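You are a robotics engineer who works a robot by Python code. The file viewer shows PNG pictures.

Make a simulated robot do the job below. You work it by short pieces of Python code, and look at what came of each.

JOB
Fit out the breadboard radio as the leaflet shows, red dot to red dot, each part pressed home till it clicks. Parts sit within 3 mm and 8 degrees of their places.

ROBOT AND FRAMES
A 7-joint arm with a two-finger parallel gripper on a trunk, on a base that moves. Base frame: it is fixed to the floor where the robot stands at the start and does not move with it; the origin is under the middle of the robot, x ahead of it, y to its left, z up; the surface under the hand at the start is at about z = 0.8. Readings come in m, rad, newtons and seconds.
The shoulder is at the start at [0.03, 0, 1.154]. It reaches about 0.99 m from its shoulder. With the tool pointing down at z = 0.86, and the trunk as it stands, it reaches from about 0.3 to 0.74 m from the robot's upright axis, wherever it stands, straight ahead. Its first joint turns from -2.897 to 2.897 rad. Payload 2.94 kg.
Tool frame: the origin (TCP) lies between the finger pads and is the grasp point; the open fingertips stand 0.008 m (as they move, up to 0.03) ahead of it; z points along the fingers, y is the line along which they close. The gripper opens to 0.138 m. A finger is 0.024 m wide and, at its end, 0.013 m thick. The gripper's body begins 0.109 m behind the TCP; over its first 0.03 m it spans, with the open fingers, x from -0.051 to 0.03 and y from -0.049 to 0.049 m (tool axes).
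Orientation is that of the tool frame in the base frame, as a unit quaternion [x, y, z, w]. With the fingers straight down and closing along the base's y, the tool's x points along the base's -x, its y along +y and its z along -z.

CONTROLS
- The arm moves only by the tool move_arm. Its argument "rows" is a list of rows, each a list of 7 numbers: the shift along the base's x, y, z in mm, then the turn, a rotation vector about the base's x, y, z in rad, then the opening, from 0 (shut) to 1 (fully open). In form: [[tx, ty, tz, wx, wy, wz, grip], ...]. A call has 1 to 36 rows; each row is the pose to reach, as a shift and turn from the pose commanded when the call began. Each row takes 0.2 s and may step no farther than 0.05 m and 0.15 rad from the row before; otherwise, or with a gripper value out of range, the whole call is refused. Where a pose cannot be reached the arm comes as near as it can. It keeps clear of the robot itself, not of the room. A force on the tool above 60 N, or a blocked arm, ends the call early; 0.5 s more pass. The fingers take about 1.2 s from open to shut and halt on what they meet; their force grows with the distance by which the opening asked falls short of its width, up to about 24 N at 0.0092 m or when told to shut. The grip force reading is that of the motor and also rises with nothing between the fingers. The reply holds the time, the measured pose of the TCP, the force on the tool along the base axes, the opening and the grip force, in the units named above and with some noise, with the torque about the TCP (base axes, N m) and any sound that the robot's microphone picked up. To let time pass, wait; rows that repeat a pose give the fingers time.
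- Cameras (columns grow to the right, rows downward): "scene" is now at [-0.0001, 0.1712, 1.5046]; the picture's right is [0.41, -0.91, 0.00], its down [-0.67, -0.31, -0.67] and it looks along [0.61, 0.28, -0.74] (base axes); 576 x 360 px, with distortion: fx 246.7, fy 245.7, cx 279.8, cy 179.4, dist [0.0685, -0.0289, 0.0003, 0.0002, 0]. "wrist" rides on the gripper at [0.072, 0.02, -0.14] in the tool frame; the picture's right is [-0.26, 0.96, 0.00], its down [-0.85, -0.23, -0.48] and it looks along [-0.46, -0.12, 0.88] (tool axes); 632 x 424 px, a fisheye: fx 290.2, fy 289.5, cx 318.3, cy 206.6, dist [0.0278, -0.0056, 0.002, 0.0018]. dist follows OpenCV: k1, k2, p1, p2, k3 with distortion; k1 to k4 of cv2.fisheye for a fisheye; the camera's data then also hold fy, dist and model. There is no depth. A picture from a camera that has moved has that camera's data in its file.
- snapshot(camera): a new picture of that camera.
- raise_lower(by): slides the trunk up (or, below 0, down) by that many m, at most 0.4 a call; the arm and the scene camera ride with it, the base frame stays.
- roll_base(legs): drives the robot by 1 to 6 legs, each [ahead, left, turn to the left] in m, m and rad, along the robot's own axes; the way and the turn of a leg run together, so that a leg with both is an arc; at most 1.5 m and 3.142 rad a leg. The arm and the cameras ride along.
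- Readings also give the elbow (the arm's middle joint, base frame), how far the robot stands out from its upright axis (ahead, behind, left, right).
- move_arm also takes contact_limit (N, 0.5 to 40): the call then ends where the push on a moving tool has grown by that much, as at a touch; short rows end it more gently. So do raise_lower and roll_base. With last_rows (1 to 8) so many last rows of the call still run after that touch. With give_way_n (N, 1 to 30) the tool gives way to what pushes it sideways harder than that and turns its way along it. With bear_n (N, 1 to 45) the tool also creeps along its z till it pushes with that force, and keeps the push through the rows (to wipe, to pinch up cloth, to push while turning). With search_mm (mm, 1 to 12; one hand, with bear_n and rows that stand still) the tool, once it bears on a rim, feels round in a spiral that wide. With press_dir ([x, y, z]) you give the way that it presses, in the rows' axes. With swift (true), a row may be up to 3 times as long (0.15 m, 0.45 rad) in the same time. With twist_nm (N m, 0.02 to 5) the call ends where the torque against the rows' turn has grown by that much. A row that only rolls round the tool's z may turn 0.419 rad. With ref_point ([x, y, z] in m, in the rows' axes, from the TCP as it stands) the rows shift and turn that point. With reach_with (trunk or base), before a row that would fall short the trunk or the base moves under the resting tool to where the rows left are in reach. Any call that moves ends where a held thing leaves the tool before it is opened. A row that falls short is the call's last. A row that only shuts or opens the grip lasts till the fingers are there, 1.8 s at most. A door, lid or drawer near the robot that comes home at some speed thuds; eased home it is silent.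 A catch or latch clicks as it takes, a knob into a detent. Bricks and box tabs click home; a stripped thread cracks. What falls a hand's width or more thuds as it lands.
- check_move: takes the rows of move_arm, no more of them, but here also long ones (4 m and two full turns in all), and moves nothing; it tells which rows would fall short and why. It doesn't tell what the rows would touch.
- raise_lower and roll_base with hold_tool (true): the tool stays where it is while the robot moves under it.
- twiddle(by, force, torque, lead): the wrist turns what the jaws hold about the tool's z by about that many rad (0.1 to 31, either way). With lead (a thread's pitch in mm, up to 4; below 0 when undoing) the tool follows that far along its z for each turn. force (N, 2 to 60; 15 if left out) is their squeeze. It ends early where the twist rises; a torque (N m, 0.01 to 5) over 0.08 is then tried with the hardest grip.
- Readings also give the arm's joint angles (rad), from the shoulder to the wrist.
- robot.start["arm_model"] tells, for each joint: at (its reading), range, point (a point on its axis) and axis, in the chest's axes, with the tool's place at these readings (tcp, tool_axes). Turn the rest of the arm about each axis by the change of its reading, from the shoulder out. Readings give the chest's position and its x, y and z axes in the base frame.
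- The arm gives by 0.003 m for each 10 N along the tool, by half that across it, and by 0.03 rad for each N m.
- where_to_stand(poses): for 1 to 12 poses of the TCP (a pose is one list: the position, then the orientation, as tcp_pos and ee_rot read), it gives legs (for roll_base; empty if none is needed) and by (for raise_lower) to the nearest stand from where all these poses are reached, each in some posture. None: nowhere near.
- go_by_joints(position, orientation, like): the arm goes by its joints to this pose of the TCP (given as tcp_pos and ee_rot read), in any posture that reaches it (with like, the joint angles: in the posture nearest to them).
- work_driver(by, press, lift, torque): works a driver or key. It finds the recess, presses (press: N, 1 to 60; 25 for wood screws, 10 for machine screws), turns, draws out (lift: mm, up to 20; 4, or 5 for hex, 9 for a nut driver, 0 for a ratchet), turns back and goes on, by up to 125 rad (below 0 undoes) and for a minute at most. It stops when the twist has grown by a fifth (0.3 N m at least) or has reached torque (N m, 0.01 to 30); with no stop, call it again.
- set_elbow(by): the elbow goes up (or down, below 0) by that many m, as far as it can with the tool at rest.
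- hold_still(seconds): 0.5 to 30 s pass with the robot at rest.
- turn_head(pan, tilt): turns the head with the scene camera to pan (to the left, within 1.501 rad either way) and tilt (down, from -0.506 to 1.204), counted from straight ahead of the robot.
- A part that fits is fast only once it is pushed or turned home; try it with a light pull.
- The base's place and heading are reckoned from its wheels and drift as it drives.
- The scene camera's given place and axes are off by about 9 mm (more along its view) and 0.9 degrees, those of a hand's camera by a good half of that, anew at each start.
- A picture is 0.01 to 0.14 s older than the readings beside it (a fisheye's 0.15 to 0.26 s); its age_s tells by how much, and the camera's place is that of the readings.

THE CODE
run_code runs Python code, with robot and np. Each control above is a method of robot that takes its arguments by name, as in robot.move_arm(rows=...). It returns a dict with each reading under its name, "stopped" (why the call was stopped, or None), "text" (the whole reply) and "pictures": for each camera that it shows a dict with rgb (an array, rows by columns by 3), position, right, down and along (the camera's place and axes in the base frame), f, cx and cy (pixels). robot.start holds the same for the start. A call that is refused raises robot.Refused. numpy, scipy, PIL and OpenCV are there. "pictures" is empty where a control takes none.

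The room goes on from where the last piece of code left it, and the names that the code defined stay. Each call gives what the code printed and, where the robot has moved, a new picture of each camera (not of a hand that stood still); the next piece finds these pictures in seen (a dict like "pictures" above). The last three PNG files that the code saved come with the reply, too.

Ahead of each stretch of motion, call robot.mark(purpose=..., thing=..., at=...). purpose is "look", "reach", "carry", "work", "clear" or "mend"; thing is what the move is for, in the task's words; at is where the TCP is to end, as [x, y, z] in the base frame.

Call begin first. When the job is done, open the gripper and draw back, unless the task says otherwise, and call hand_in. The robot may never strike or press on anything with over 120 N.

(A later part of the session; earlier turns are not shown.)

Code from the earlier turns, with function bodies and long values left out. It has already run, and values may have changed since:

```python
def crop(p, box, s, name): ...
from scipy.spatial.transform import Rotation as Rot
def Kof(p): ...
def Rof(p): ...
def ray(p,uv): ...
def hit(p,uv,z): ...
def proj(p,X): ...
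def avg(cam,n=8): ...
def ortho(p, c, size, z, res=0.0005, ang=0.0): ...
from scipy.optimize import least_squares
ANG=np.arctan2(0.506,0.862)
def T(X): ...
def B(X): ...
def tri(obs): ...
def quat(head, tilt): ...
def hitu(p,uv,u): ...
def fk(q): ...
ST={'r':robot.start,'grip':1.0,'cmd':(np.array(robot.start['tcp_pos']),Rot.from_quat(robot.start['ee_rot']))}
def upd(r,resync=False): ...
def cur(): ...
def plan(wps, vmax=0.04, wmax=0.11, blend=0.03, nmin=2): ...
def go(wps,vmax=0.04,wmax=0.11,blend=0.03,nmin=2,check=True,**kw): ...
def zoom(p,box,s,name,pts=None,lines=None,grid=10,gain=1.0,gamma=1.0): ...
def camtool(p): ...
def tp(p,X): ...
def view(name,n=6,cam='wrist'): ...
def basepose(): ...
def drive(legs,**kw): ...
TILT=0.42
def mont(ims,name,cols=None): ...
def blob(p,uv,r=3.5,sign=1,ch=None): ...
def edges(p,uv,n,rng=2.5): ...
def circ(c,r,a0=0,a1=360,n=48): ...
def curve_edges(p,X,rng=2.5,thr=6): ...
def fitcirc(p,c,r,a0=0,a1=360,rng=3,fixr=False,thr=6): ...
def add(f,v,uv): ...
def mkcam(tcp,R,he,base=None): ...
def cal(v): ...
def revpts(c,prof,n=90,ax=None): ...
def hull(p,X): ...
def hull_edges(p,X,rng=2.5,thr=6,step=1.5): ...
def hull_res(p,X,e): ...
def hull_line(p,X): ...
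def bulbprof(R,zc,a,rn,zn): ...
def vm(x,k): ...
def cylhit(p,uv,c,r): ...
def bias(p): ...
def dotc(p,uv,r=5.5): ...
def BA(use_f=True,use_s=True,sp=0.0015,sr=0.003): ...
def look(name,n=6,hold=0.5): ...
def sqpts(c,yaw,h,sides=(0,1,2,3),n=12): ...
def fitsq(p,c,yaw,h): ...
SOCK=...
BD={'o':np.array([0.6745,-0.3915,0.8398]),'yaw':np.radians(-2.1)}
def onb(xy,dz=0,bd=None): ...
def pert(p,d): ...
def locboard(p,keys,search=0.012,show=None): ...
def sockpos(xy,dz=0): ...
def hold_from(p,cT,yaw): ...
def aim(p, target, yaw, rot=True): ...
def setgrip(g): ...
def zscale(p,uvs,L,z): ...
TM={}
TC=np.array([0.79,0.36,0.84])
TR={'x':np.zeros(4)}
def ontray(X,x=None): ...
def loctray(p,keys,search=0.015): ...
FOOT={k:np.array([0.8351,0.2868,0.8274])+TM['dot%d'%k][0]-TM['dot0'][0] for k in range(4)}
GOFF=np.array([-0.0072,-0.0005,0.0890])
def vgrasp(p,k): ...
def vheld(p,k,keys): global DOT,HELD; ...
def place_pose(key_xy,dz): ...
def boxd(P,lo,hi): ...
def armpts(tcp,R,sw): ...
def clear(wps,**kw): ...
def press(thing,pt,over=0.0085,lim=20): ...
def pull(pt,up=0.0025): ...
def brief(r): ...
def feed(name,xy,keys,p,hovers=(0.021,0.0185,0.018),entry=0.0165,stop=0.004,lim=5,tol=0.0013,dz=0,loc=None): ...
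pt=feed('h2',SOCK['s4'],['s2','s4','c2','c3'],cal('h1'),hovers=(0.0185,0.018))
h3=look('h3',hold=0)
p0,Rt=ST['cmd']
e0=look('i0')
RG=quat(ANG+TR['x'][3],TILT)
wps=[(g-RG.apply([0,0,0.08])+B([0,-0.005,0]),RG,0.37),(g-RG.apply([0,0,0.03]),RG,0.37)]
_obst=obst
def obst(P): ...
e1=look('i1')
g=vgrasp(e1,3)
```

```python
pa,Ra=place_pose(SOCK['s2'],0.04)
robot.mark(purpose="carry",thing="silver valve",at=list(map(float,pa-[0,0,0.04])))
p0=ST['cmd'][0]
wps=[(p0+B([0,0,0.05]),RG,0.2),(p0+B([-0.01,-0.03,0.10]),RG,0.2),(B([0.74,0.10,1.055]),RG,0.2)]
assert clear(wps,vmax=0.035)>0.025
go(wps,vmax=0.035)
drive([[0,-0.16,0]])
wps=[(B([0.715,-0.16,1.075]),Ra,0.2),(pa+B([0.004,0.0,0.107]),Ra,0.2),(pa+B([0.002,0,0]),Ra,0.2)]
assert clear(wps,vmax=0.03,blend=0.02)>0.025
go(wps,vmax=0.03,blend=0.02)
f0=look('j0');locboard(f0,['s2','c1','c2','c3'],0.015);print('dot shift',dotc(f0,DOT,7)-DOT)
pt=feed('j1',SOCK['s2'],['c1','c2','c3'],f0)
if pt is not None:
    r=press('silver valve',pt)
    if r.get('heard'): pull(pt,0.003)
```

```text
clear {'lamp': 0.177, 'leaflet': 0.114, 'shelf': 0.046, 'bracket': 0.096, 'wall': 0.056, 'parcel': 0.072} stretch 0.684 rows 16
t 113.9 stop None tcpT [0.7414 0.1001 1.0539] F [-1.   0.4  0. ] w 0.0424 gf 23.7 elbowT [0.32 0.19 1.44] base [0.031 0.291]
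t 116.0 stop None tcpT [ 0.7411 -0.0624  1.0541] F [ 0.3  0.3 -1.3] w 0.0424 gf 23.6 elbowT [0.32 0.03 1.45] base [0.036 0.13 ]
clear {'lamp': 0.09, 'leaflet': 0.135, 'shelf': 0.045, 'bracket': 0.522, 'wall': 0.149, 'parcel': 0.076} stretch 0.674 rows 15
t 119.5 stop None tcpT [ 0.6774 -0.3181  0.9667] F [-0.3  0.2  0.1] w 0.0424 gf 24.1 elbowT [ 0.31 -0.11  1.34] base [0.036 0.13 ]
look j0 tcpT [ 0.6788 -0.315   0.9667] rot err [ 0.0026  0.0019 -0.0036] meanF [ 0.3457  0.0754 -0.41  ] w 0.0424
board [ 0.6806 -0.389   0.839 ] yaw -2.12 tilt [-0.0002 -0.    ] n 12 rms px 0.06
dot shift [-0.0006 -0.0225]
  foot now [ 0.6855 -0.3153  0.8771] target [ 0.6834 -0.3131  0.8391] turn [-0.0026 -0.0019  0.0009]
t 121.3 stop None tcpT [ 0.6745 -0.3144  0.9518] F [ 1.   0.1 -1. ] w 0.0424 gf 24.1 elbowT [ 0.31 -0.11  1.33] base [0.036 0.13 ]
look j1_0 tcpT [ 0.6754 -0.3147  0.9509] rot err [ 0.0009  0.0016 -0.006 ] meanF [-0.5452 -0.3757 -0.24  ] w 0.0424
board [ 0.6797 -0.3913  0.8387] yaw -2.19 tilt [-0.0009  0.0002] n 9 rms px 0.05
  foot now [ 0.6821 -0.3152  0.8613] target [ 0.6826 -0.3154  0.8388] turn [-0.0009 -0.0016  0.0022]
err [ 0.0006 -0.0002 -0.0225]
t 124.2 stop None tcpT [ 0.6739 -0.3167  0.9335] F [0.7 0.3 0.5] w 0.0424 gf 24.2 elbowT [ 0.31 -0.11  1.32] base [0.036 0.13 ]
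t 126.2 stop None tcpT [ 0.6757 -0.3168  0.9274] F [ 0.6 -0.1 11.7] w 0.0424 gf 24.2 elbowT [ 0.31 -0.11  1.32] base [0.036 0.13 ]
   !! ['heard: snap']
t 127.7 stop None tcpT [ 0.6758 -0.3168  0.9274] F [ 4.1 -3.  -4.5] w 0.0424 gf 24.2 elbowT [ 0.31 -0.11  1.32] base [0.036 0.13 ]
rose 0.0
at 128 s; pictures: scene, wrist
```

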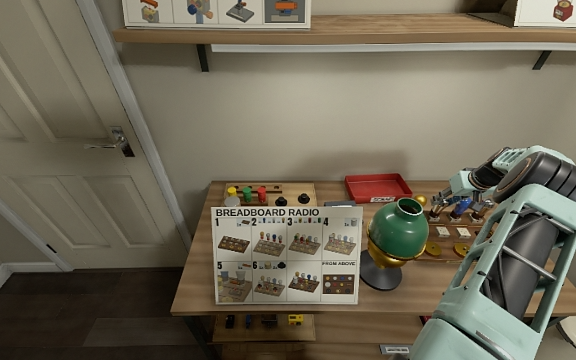

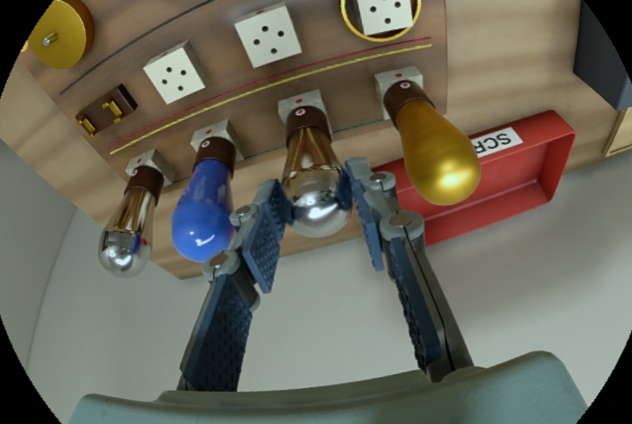

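```python
j3=look('j3',hold=0)
robot.mark(purpose="clear",thing="silver valve",at=list(map(float,ST['cmd'][0]+B([-0.02,0,0.06]))))
setgrip(0.36);HELD=None
p0,Rt=ST['cmd']
COFF=np.array([-0.0077,0,0.004])
def cgrasp(k): return B(ontray(TM[k][0])+COFF)
g=cgrasp('red')+B([0,-0.002,0])
wps=[(p0+B([-0.02,0,0.065]),Rt,0.36),(p0+B([-0.005,0.02,0.095]),Rt,0.36),(B([0.73,-0.06,1.02]),RG,0.33),(g-RG.apply([0,0,0.11])+B([0.005,-0.02,0]),RG,0.31),(g-RG.apply([0,0,0.04]),RG,0.31)]
assert clear(wps,vmax=0.038,blend=0.025)>0.025
robot.mark(purpose="reach",thing="red coil",at=list(map(float,g)))
go(wps,vmax=0.038,blend=0.025)
e1=look('k1');loctray(e1,['red','green','yel','k1','k2'],0.008)
g=cgrasp('red')+bias(e1);print('to go',RG.inv().apply(g-ST['cmd'][0]))
zoom(e1,(260,70,520,200),5.5,'a.png',gamma=.8)
```

```text
look j3 tcpT [ 0.6738 -0.3133  0.9275] rot err [ 0.0015  0.0018 -0.007 ] meanF [-0.5452 -0.3757 -0.24  ] w 0.0424
t 129.2 stop None tcpT [ 0.6757 -0.317   0.9273] F [0.3 0.1 0.2] w 0.05 gf 0.1 elbowT [ 0.31 -0.11  1.32] base [0.036 0.13 ]
clear {'lamp': 0.064, 'leaflet': 0.061, 'shelf': 0.083, 'bracket': 0.22, 'wall': 0.148, 'parcel': 0.097} stretch 0.662 rows 24
t 134.3 stop None tcpT [0.7443 0.3436 0.9228] F [-0.3  0.3  0. ] w 0.0442 gf 0.0 elbowT [0.35 0.28 1.37] base [0.036 0.13 ]
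look k1 tcpT [0.7439 0.3454 0.9241] rot err [-0.0036 -0.0007 -0.0065] meanF [-0.1498 -0.2947 -0.23  ] w 0.0442
tray shift [ 0.0067  0.0004 -0.     -0.0062] n 5 res px [0.07 0.22 0.13 0.14 0.71]
to go [0.0009 0.0009 0.0392]
at 135 s; pictures: scene, wrist, a.png
```

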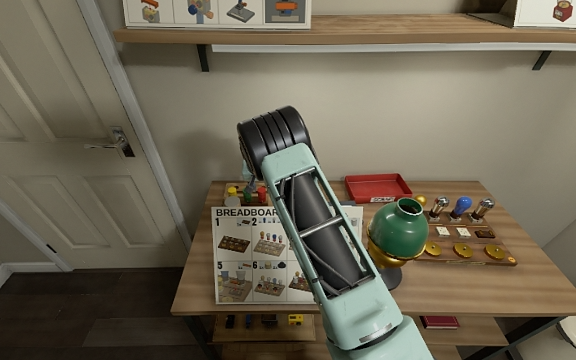

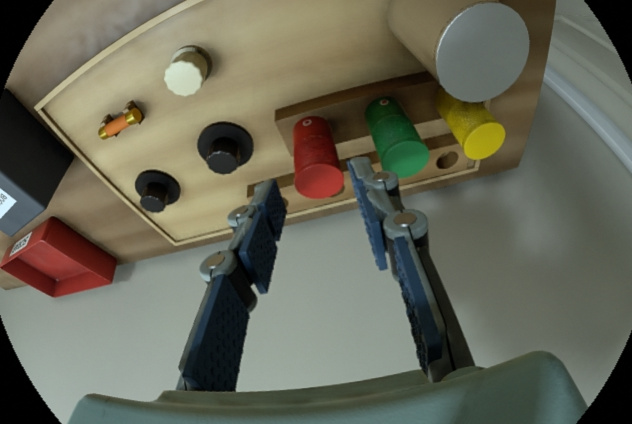

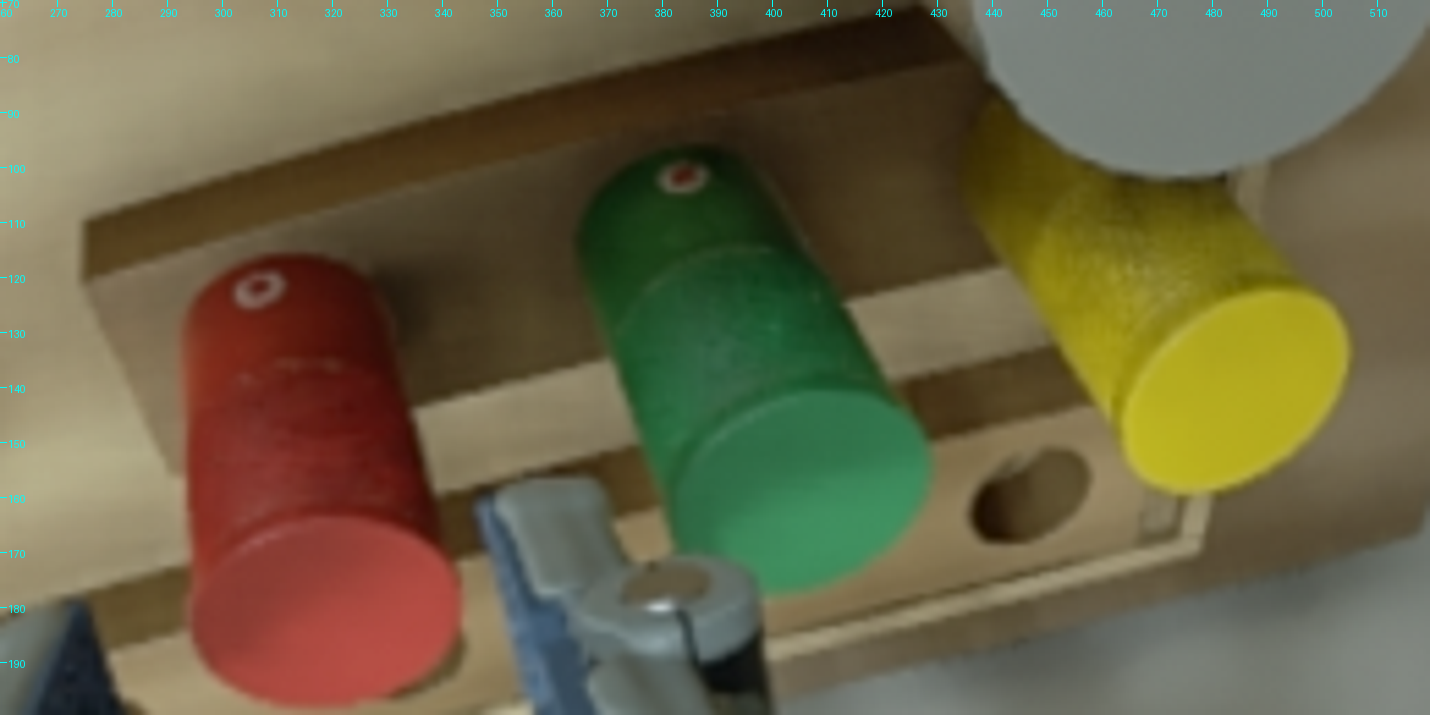

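```python
def fitfoot(p,top,z,r,a0=100,a1=260,rng=3):
    for rg in (rng,1.5,1.2):
        e=curve_edges(p,circ([top[0],top[1],z],r,a0,a1),rg)
        s=least_squares(lambda q:(np.linalg.norm(T(hit(p,e,q[0]))[:,:2]-top[:2],axis=1)-q[1])*1000,[z,r],loss='cauchy',f_scale=.2,x_scale=.001);z,r=s.x
    return z,r
L=[]
for k in ('red','green'):
    top,rr,e=fitcirc(e1,ontray(TM[k][0]),0.017);z,r=fitfoot(e1,top,0.827,0.016,100+(k=='green')*15,260+(k=='green')*15);print(k,top,rr,z,r)
    uv=dotc(e1,proj(e1,B([top[0]-r,top[1],z+0.008]))[0],6.5);print(cylhit(e1,uv,[top[0],top[1],z],r))
    L+=[proj(e1,circ(top,rr)),proj(e1,circ([top[0],top[1],z],r))]
i0=cal('i0');ct=cal('t0')
for z in (0.89,0.90,0.91,0.92):
    a=fitcirc(e1,T(hit(e1,[(483,52)],z))[0],0.03*(1.02-z)/0.12,rng=6);b=fitcirc(i0,T(hit(i0,[(524,8)],z))[0],0.03,rng=5);c=fitcirc(ct,T(hit(ct,[(490,18)],z))[0],0.03,rng=5);print(z,a,b[:2],c[:2])
zoom(e1,(260,0,540,210),5,'a.png',lines=L)
zoom(e1,(85,35,265,220),6,'b.png',gamma=.7)
```

```text
red [0.7669 0.3463 0.884 ] 0.0169752228835886 0.8264972733137559 0.015608678288007828
(np.float64(1.8084386501814562), np.float64(0.0080024276689592))
green [0.7662 0.4062 0.884 ] 0.01702987326978886 0.8266677761395016 0.015808945035327378
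(np.float64(-0.3853218830405431), np.float64(0.007952683980537889))
0.89 (array([0.6956, 0.454 , 0.89  ]), np.float64(0.029758190823739407), np.float64(0.07896228921358203)) (array([0.6948, 0.4538, 0.89  ]), np.float64(0.029582934598424124)) (array([0.6889, 0.4567, 0.89  ]), np.float64(0.029819783751197853))
0.9 (array([0.6901, 0.4473, 0.9   ]), np.float64(0.02743587912716396), np.float64(0.07389592479070672)) (array([0.6916, 0.4452, 0.9   ]), np.float64(0.02831185632582084)) (array([0.6859, 0.4499, 0.9   ]), np.float64(0.02873036844520345))
0.91 (array([0.6846, 0.4406, 0.91  ]), np.float64(0.025113561096075206), np.float64(0.06866974155408587)) (array([0.6775, 0.4265, 0.91  ]), np.float64(0.04146352679797297)) (array([0.6829, 0.4432, 0.91  ]), np.float64(0.027640928707784694))
0.92 (array([0.6791, 0.4339, 0.92  ]), np.float64(0.02279122812552729), np.float64(0.06322989394932574)) (array([0.6949, 0.4274, 0.92  ]), np.float64(0.024916993871020414)) (array([0.6799, 0.4364, 0.92  ]), np.float64(0.026551465698743202))
at 135 s; pictures: a.png, b.png
```

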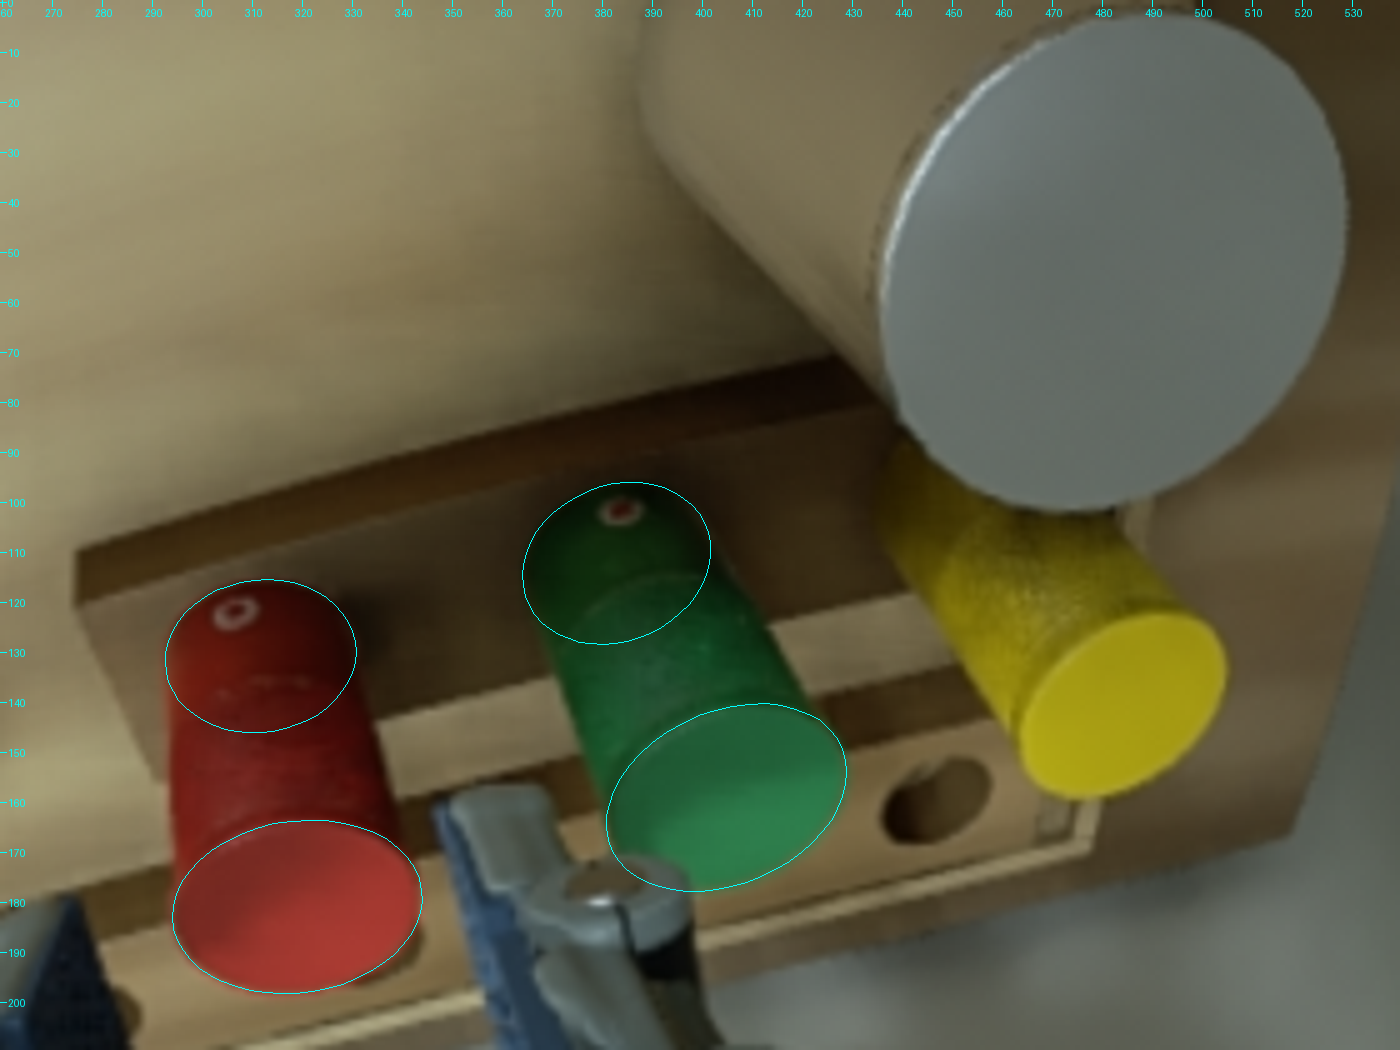

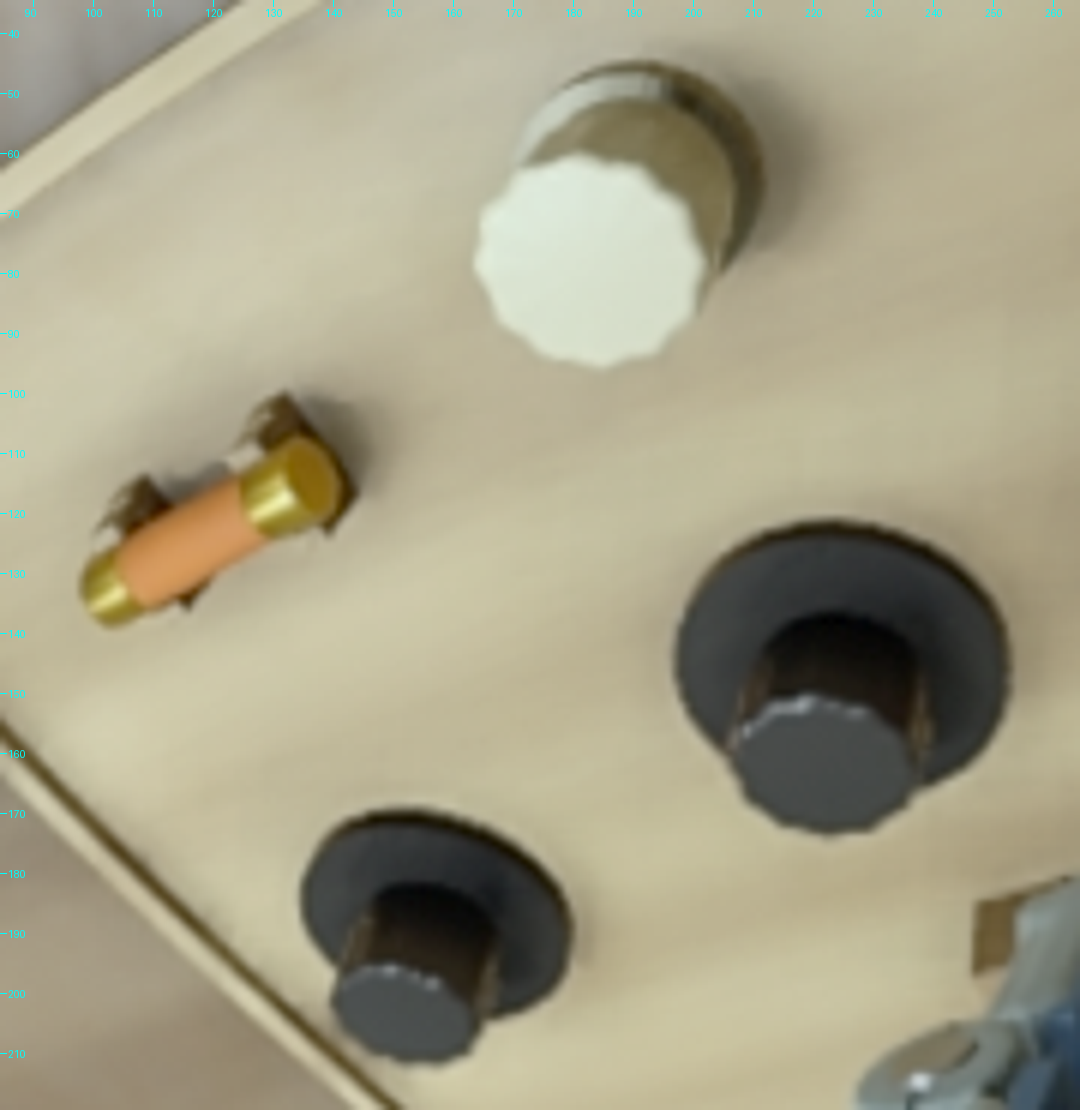

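```python
TM['can']=(TC+Rot.from_euler('z',-TR['x'][3]).apply(np.array([0.6953,0.4537,0.8905])-TC-TR['x'][:3]),0.0296)
def cheld(p,k,ztop,guess):
    # coil in the hand, in the pose in which it stood
    global HELD,DOT
    top,rr,e=fitcirc(p,[guess[0],guess[1],ztop],0.017,rng=4)
    cb,rb,e=fitcirc(p,[top[0],top[1],ztop-0.0574],0.0157,100,260,rng=3,fixr=True)
    DOT=dotc(p,proj(p,B(cb+[-0.0157,0,0.008]))[0],7.5);a=cylhit(p,DOT,cb,0.0157)
    print('top',top,round(rr,5),'foot',cb,'dot',a,DOT)
    return top,rr,cb,a
r=go([(g,RG,0.31)],vmax=0.008,contact_limit=4)
assert not r['stopped']
setgrip(0.14)
e2=look('k2');loctray(e2,['yel','k1','k2','can'],0.003)
top,rr,cb,a=cheld(e2,'red',ontray(TM['red'][0])[2],ontray(TM['red'][0]));print(ontray(TM['red'][0]))
zoom(e2,(220,90,430,290),5,'a.png',gamma=.8,lines=[proj(e2,circ(top,rr)),proj(e2,circ(cb,0.0157))],pts=[DOT])
```

```text
t 137.0 stop None tcpT [0.7579 0.3472 0.8885] F [-0.1 -0.2 -0.4] w 0.0442 gf 0.0 elbowT [0.37 0.28 1.34] base [0.036 0.13 ]
t 137.8 stop None tcpT [0.7579 0.3472 0.8884] F [0.  0.1 0.1] w 0.0334 gf 23.9 elbowT [0.37 0.28 1.34] base [0.036 0.13 ]
look k2 tcpT [0.7594 0.3487 0.888 ] rot err [-0.0027  0.0007 -0.0061] meanF [-0.5146  0.0122  0.21  ] w 0.0334
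tray shift [ 0.0072  0.0006 -0.0001 -0.0061] n 4 res px [0.05 0.64 0.52 0.26]
top [0.7673 0.3487 0.8839] 0.0169 foot [0.7671 0.3488 0.8265] dot (np.float64(1.7049622954500288), np.float64(0.007883737016058767)) [302.8207 135.9109]
[0.7673 0.3465 0.8839]
at 138 s; pictures: scene, wrist, a.png
```

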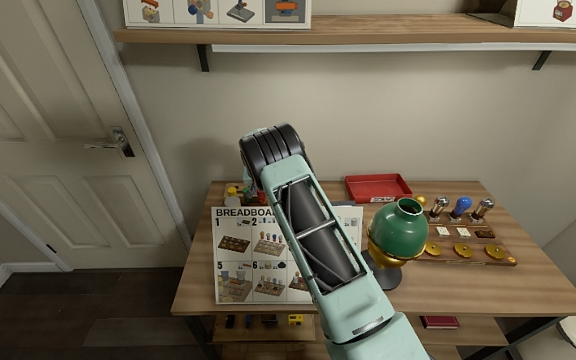

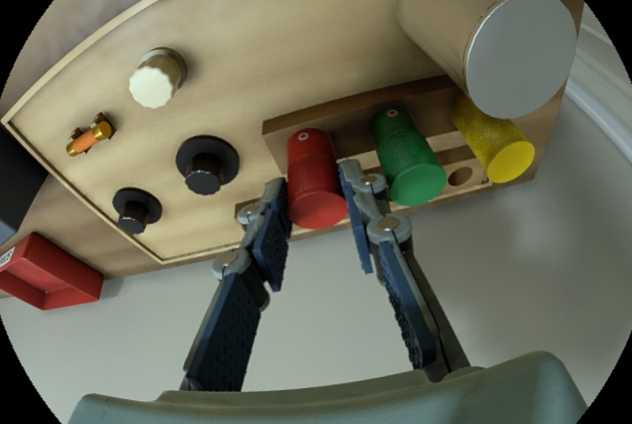

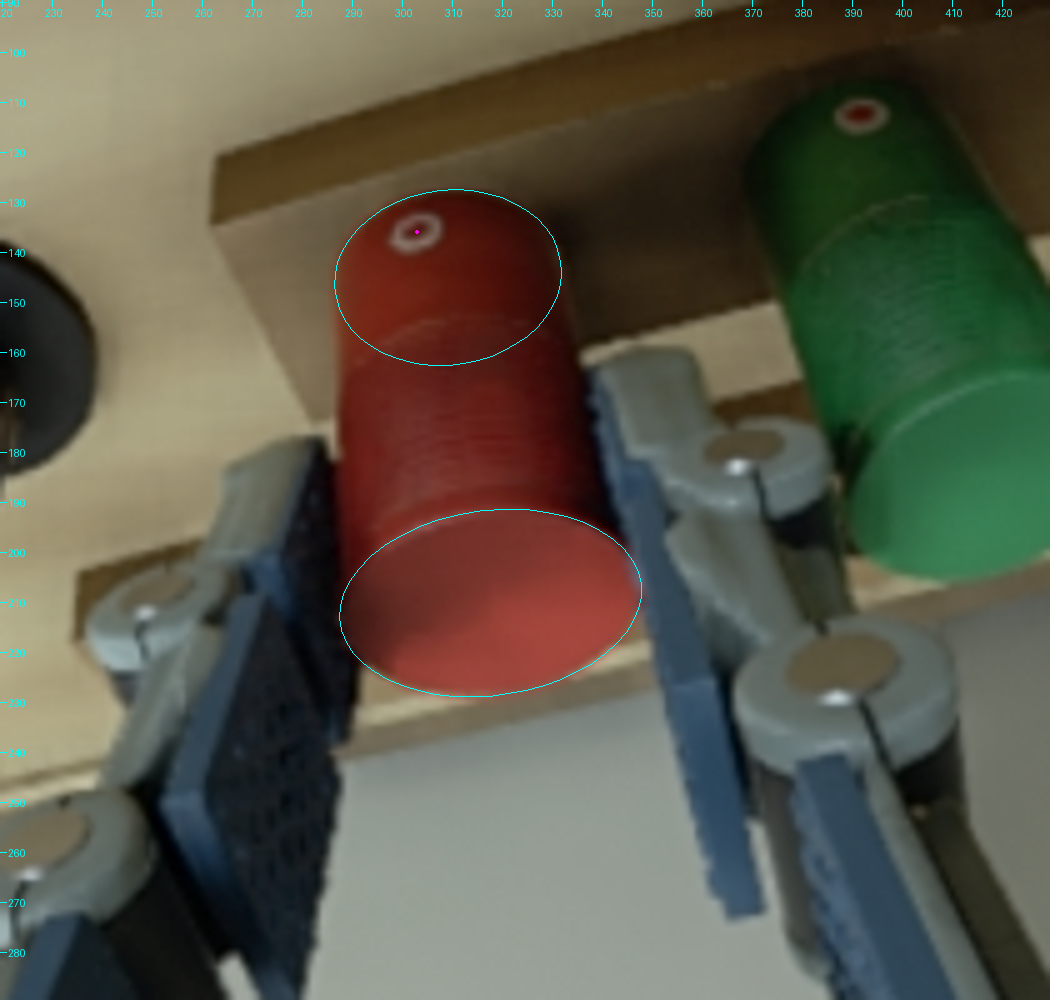

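```python
HELD=hold_from(e2,cb,np.radians(0.8))
def carry_coil(thing,key,g):
    pa,Ra=place_pose(SOCK[key],0.04)
    robot.mark(purpose="carry",thing=thing,at=list(map(float,pa-[0,0,0.04])))
    p0=ST['cmd'][0];v=T(pa)[1]
    wps=[(p0+B([0,0,0.055]),RG,g),(p0+B([-0.005,-0.03,0.11]),RG,g),(B([0.725,-0.07,1.05]),Ra,g),(B([0.68,-0.19,1.055]),Ra,g),(B([T(pa)[0],v,1.05]),Ra,g),(pa,Ra,g)]
    assert clear(wps+[(pa-[0,0,0.045],Ra,g)],vmax=0.035,blend=0.025)>0.025
    go(wps,vmax=0.035,blend=0.025)
carry_coil('red coil','c2',0.14)
f0=look('l0');locboard(f0,['c1','c2','c3'],0.008);print('dot shift',dotc(f0,DOT,7.5)-DOT)
assert np.linalg.norm(dotc(f0,DOT,7.5)-DOT)<0.7
pt=feed('l1',SOCK['c2'],['c1','c3'],f0)
if pt is not None:
    r=press('red coil',pt)
    if r.get('heard'): pull(pt,0.003)
```

```text
clear {'lamp': 0.067, 'leaflet': 0.092, 'shelf': 0.06, 'bracket': 0.196, 'wall': 0.129, 'parcel': 0.072} stretch 0.624 rows 29
t 144.4 stop None tcpT [ 0.6039 -0.3169  0.9398] F [-0.8  0.5 -0.2] w 0.0334 gf 23.6 elbowT [ 0.27 -0.12  1.38] base [0.036 0.13 ]
look l0 tcpT [ 0.6048 -0.3161  0.9406] rot err [-0.0034  0.0009 -0.0071] meanF [-0.3399 -0.3223 -0.35  ] w 0.0334
board [ 0.6798 -0.3912  0.8396] yaw -2.26 tilt [-0.0007  0.0001] n 12 rms px 0.06
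dot shift [-0.0438 -0.0311]
  foot now [ 0.6123 -0.3167  0.8792] target [ 0.6107 -0.3154  0.8396] turn [ 0.0034 -0.0009  0.0059]
t 146.1 stop None tcpT [ 0.6019 -0.3168  0.9217] F [ 0.  -0.6 -1.1] w 0.0334 gf 23.9 elbowT [ 0.27 -0.12  1.37] base [0.036 0.13 ]
look l1_0 tcpT [ 0.6024 -0.3138  0.9203] rot err [-0.0041  0.0012 -0.0058] meanF [-0.1875 -0.1219 -0.56  ] w 0.0334
board [ 0.6792 -0.3911  0.8391] yaw -2.18 tilt [0.0001 0.0002] n 8 rms px 0.06
  foot now [ 0.6099 -0.3144  0.8589] target [ 0.61   -0.3154  0.8391] turn [ 0.0041 -0.0012  0.0058]
err [ 0.0001 -0.001  -0.0198]
t 148.7 stop None tcpT [ 0.6024 -0.3164  0.9048] F [-0.3 -0.2 -0.2] w 0.0334 gf 24.3 elbowT [ 0.27 -0.13  1.36] base [0.036 0.13 ]
t 150.7 stop None tcpT [ 0.6013 -0.3165  0.9019] F [-2.   3.5 11.2] w 0.0334 gf 23.9 elbowT [ 0.27 -0.13  1.35] base [0.036 0.13 ]
   !! ['heard: snap']
t 152.2 stop None tcpT [ 0.6014 -0.3164  0.9019] F [ 0.1 -0.5 -7.5] w 0.0334 gf 23.6 elbowT [ 0.27 -0.13  1.36] base [0.036 0.13 ]
rose 0.0
at 152 s; pictures: scene, wrist
```

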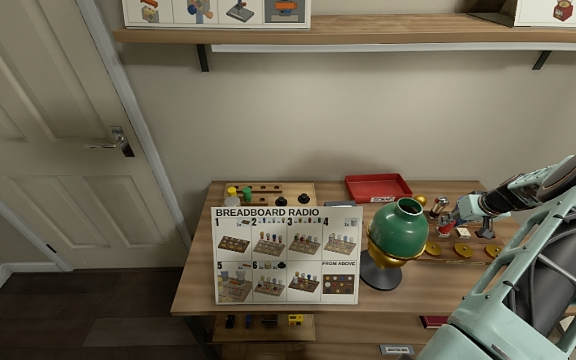

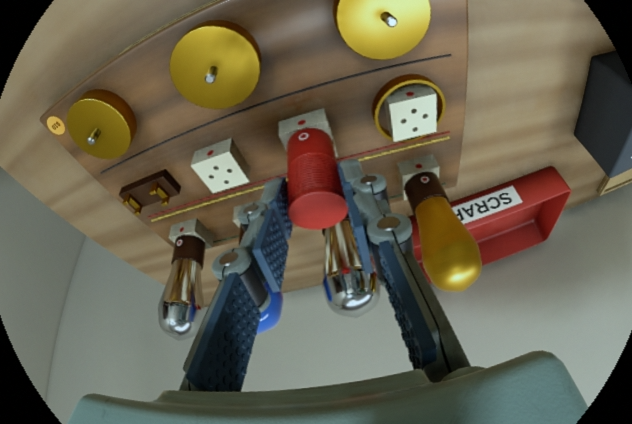

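```python
l3=look('l3',hold=0)
def pull(want=3.0):
    z=cur()[0][2];up=(ST['r']['contact_force'][2]+want)/1600;pt=ST['cmd'][0]+[0,0,up]
    rows=plan([(pt,ST['cmd'][1],ST['grip'])],vmax=0.004);rows+=[rows[-1]]*2
    r=robot.move_arm(rows=rows);ST['cmd']=(pt,ST['cmd'][1]);upd(r);brief(r);print('rose',round(cur()[0][2]-z,4));return r
def to_coil(prev,thing,k):
    global HELD
    robot.mark(purpose="clear",thing=prev,at=list(map(float,ST['cmd'][0]+B([0,0,0.08]))))
    setgrip(0.31);HELD=None
    p0,Rt=ST['cmd'];g=cgrasp(k)+B([0,-0.003,0])
    wps=[(p0+B([-0.003,0,0.10]),Rt,0.31),(B([0.68,-0.18,1.025]),Rt,0.31),(B([0.725,-0.07,1.025]),RG,0.31),(g-RG.apply([0,0,0.11])+B([0.012,-0.02,0]),RG,0.31),(g-RG.apply([0,0,0.035]),RG,0.31)]
    assert clear(wps+[(g,RG,0.31)],vmax=0.038,blend=0.025)>0.025
    robot.mark(purpose="reach",thing=thing,at=list(map(float,g)))
    go(wps,vmax=0.038,blend=0.025)
to_coil('red coil','green coil','green')
e1=look('m1');loctray(e1,['green','yel','k1','k2','can'],0.005)
g=cgrasp('green')+bias(e1);print('to go',RG.inv().apply(g-ST['cmd'][0]))
def inboard(p):
    # the view re-expressed so that table axes T() are the board's own, origin at socket s3
    M=(BD['tilt']*Rot.from_euler('z',BD['yaw'])).inv();q=dict(p)
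    q['position']=B(M.apply(T(p['position'])-BD['o']))
    for k in ('right','down','along'): q[k]=B(M.apply(T(p[k])))
    return q
BV={}
for v,keys in (('b0',['s1','s2','s3','s4','c1','c2','c3']),('d1',['s1','s2','s4','c2','c3']),('f0',['s1','s2','s4','c1','c2','c3']),('f2',['s2','s4','c1','c2','c3']),('h3',['s2','c2','c3']),('j3',['c1','c2','c3']),('l0',['c1','c2','c3']),('l3',['c1','c3'])):
    p=cal(v);locboard(p,keys,0.005);BV[v]=inboard(p)
zoom(l3,(50,0,470,170),3.6,'a.png',grid=20)
for nm,uv in (('dL',(384,15)),('dM',(214,66)),('dR',(100,128))):
    for z in (-0.012,-0.008,-0.004):
        c=T(hit(BV['l3'],[uv],z))[0];out=[]
        for v in ('l3','l0','f0','b0','j3'):
            try:
                cc,rr,e=fitcirc(BV[v],c,0.026,-80,80,rng=4)
                if v=='l3': c=cc
                out.append((v,(cc[:2]*1000).round(1).tolist(),round(rr*1000,1)))
            except Exception as ex: pass
        print(nm,z,out)
```

```text
look l3 tcpT [ 0.6024 -0.3153  0.9002] rot err [ 0.0024  0.0033 -0.0031] meanF [-0.1875 -0.1219 -0.56  ] w 0.0334
t 153.7 stop None tcpT [ 0.6016 -0.3166  0.9022] F [-0.2  0.2 -0.8] w 0.043 gf 0.0 elbowT [ 0.27 -0.13  1.36] base [0.036 0.13 ]
clear {'lamp': 0.055, 'leaflet': 0.066, 'shelf': 0.082, 'bracket': 0.192, 'wall': 0.133, 'parcel': 0.101} stretch 0.648 rows 27
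t 159.3 stop None tcpT [0.7452 0.4036 0.9192] F [ 0.4  0.5 -0.5] w 0.043 gf 0.1 elbowT [0.35 0.31 1.35] base [0.036 0.13 ]
look m1 tcpT [0.7441 0.4069 0.9196] rot err [0.0022 0.0001 0.0014] meanF [-0.1907  0.0308 -0.19  ] w 0.043
tray shift [ 0.0066  0.0016 -0.0011 -0.0051] n 5 res px [0.1  0.13 0.83 0.15 3.74]
to go [0.0003 0.0008 0.0357]
board [ 0.6739 -0.3936  0.8384] yaw -2.32 tilt [0.0005 0.0011] n 27 rms px 0.08
board [ 0.6753 -0.3917  0.8392] yaw -1.98 tilt [-0.0006 -0.0017] n 17 rms px 0.08
board [ 0.678  -0.3918  0.8381] yaw -2.18 tilt [-0.0001 -0.0016] n 23 rms px 0.07
board [ 0.6771 -0.3915  0.8398] yaw -2.08 tilt [ 0.0009 -0.0004] n 20 rms px 0.07
board [ 0.6788 -0.3906  0.8379] yaw -2.1 tilt [-0.0003 -0.0008] n 8 rms px 0.07
board [ 0.6776 -0.3895  0.8382] yaw -2.19 tilt [-0.0004  0.0002] n 10 rms px 0.04
board [ 0.6798 -0.3912  0.8396] yaw -2.26 tilt [-0.0007  0.0001] n 12 rms px 0.06
board [ 0.6791 -0.3911  0.8384] yaw -2.15 tilt [-0.0001  0.0002] n 8 rms px 0.05
dL -0.012 [('l3', [-142.9, 140.5], np.float64(28.2)), ('l0', [-143.4, 140.1], np.float64(27.8))]
dL -0.008 [('l3', [-144.2, 139.5], np.float64(27.5)), ('l0', [-144.4, 139.3], np.float64(27.3))]
dL -0.004 [('l3', [-145.4, 138.4], np.float64(26.9)), ('l0', [-145.4, 138.4], np.float64(26.7))]
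dM -0.012 [('l3', [-142.7, 34.0], np.float64(28.3)), ('l0', [-143.4, 35.1], np.float64(27.9)), ('f0', [-147.1, 32.1], np.float64(28.1)), ('b0', [-145.2, 36.0], np.float64(27.3))]
dM -0.008 [('l3', [-144.0, 35.5], np.float64(27.7)), ('l0', [-144.4, 36.3], np.float64(27.3)), ('f0', [-146.8, 34.6], np.float64(27.6)), ('b0', [-145.5, 36.9], np.float64(27.0))]
dM -0.004 [('l3', [-145.3, 37.0], np.float64(27.0)), ('l0', [-145.4, 37.5], np.float64(26.8)), ('f0', [-146.5, 37.0], np.float64(27.1)), ('b0', [-145.8, 37.9], np.float64(26.7))]
dR -0.012 [('l3', [-143.0, -71.7], np.float64(28.6)), ('l0', [-143.6, -69.8], np.float64(28.2)), ('f0', [-147.1, -72.2], np.float64(28.3)), ('b0', [-146.1, -67.2], np.float64(28.2)), ('j3', [-147.3, -70.3], np.float64(28.4))]
dR -0.008 [('l3', [-144.3, -67.7], np.float64(27.9)), ('l0', [-144.6, -66.5], np.float64(27.7)), ('f0', [-146.7, -68.0], np.float64(27.8)), ('b0', [-146.4, -65.0], np.float64(27.8)), ('j3', [-146.9, -66.9], np.float64(27.8))]
dR -0.004 [('l3', [-145.6, -63.7], np.float64(27.3)), ('l0', [-145.6, -63.3], np.float64(27.2)), ('f0', [-146.4, -63.7], np.float64(27.3)), ('b0', [-146.7, -62.9], np.float64(27.5)), ('j3', [-146.4, -63.4], np.float64(27.2))]
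at 160 s; pictures: scene, wrist, a.png
```

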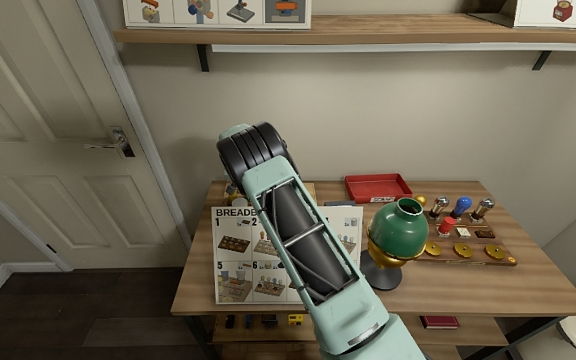

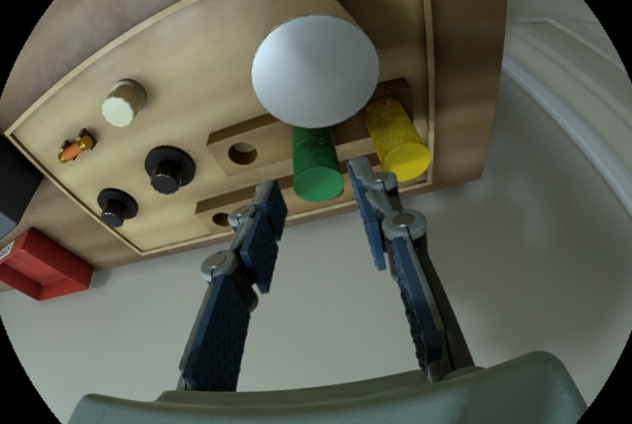

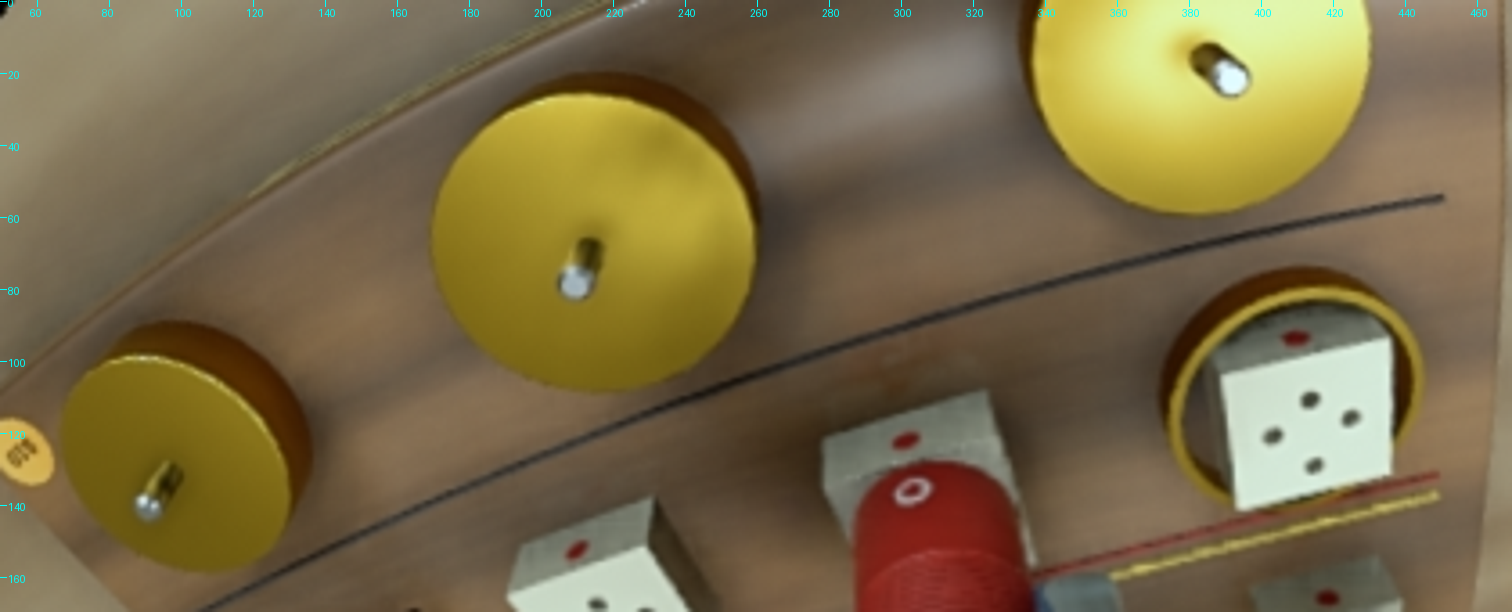

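```python
def intray(p):
    x=TR['x'];M=Rot.from_euler('z',-x[3]);q=dict(p);q['position']=B(TC+M.apply(T(p['position'])-TC-x[:3]))
    for k in ('right','down','along'): q[k]=B(M.apply(T(p[k])))
    return q
TV={}
for v,keys in (('k1',['red','green','yel','k1','k2']),('k2',['green','yel','k1','k2']),('i0',['red','green','yel','k1','k2','dot3']),('m1',['green','yel','k1','k2'])):
    p=cal(v);loctray(p,keys,0.004);TV[v]=intray(p)
for z in (0.887,0.889,0.891,0.893): print(z,[(lambda o:((o[0][:2]*1000).round(1).tolist(),round(o[1]*1000,2)))(fitcirc(TV[v],[TM['can'][0][0],TM['can'][0][1],z],0.0298,rng=6)) for v in TV])
g=cgrasp('green')+bias(e1)+B([0,-0.0007,0])
r=go([(g,RG,0.31)],vmax=0.008,contact_limit=4)
assert not r['stopped']
setgrip(0.14)
e2=look('m2');loctray(e2,['yel','k1','k2'],0.003)
top,rr,e=fitcirc(e2,ontray(TM['green'][0]),0.017,rng=5);print(top,rr,ontray(TM['green'][0]))
def asif(p,ref):
    q=dict(ref);q['rgb']=p['rgb'];q.pop('spl',None);return q
HELD=hold_from(e2,top-[0,0,0.0574],np.radians(0.3))
assert 0.031<ST['r']['gripper_width']<0.036
carry_coil('green coil','c1',0.14)
f0=look('n0');locboard(f0,['c1','c3'],0.008)
q=asif(f0,e2);top,rr,cb,a=cheld(q,'green',top[2],top)
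zoom(q,(220,90,430,290),5,'a.png',gamma=.8,lines=[proj(q,circ(top,rr)),proj(q,circ(cb,0.0157))],pts=[DOT])
```

```text
tray shift [ 0.0067  0.0004 -0.     -0.0062] n 5 res px [0.07 0.22 0.13 0.14 0.71]
tray shift [ 0.007   0.0005 -0.0002 -0.0067] n 4 res px [0.2  0.23 0.42 0.81]
tray shift [ 0.0065  0.0009 -0.0008 -0.0033] n 6 res px [0.05 0.09 0.07 0.24 0.45 0.02]
tray shift [ 0.0064  0.0016 -0.001  -0.0062] n 4 res px [0.05 0.05 0.71 0.36]
0.887 [([690.0, 455.1], np.float64(30.46)), ([690.1, 455.9], np.float64(30.82)), ([689.2, 455.9], np.float64(30.07)), ([690.7, 451.0], np.float64(31.84))]
0.889 [([688.9, 453.7], np.float64(30.0)), ([689.0, 454.1], np.float64(30.17)), ([688.6, 454.1], np.float64(29.82)), ([689.6, 450.6], np.float64(31.25))]
0.891 [([687.8, 452.4], np.float64(29.53)), ([687.8, 452.3], np.float64(29.52)), ([688.0, 452.4], np.float64(29.56)), ([689.0, 450.9], np.float64(29.95))]
0.893 [([686.7, 451.0], np.float64(29.07)), ([686.6, 450.5], np.float64(28.88)), ([687.3, 450.7], np.float64(29.31)), ([688.5, 450.3], np.float64(29.76))]
t 161.8 stop None tcpT [0.7592 0.4037 0.8866] F [0.2 0.6 0.2] w 0.043 gf 0.2 elbowT [0.36 0.31 1.32] base [0.036 0.13 ]
t 162.3 stop None tcpT [0.7592 0.4037 0.8865] F [-0.1 -0.1  0.1] w 0.0333 gf 23.3 elbowT [0.36 0.31 1.32] base [0.036 0.13 ]
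look m2 tcpT [0.7592 0.4064 0.8866] rot err [0.0032 0.0011 0.0013] meanF [-0.0977 -0.1862 -0.47  ] w 0.0333
tray shift [ 0.0068  0.0008 -0.0006 -0.0083] n 3 res px [0.01 0.79 0.64]
[0.7662 0.4065 0.8835] 0.01717939620449065 [0.7666 0.4068 0.8835]
clear {'lamp': 0.053, 'leaflet': 0.092, 'shelf': 0.06, 'bracket': 0.171, 'wall': 0.129, 'parcel': 0.075} stretch 0.647 rows 29
t 168.9 stop None tcpT [ 0.6048 -0.2407  0.9381] F [-0.6  0.1  0.1] w 0.0333 gf 23.9 elbowT [ 0.27 -0.09  1.42] base [0.036 0.13 ]
look n0 tcpT [ 0.6059 -0.239   0.9389] rot err [0.0008 0.001  0.0013] meanF [ 0.0426  0.033  -0.18  ] w 0.0333
board [ 0.6793 -0.3907  0.8393] yaw -2.24 tilt [ 0.0002 -0.0001] n 7 rms px 0.06
top [0.7667 0.4065 0.8835] 0.01718 foot [0.7661 0.4066 0.8261] dot (np.float64(1.1308828509453879), np.float64(0.007883639538817905)) [302.5759 135.8667]
at 169 s; pictures: scene, wrist, a.png
```

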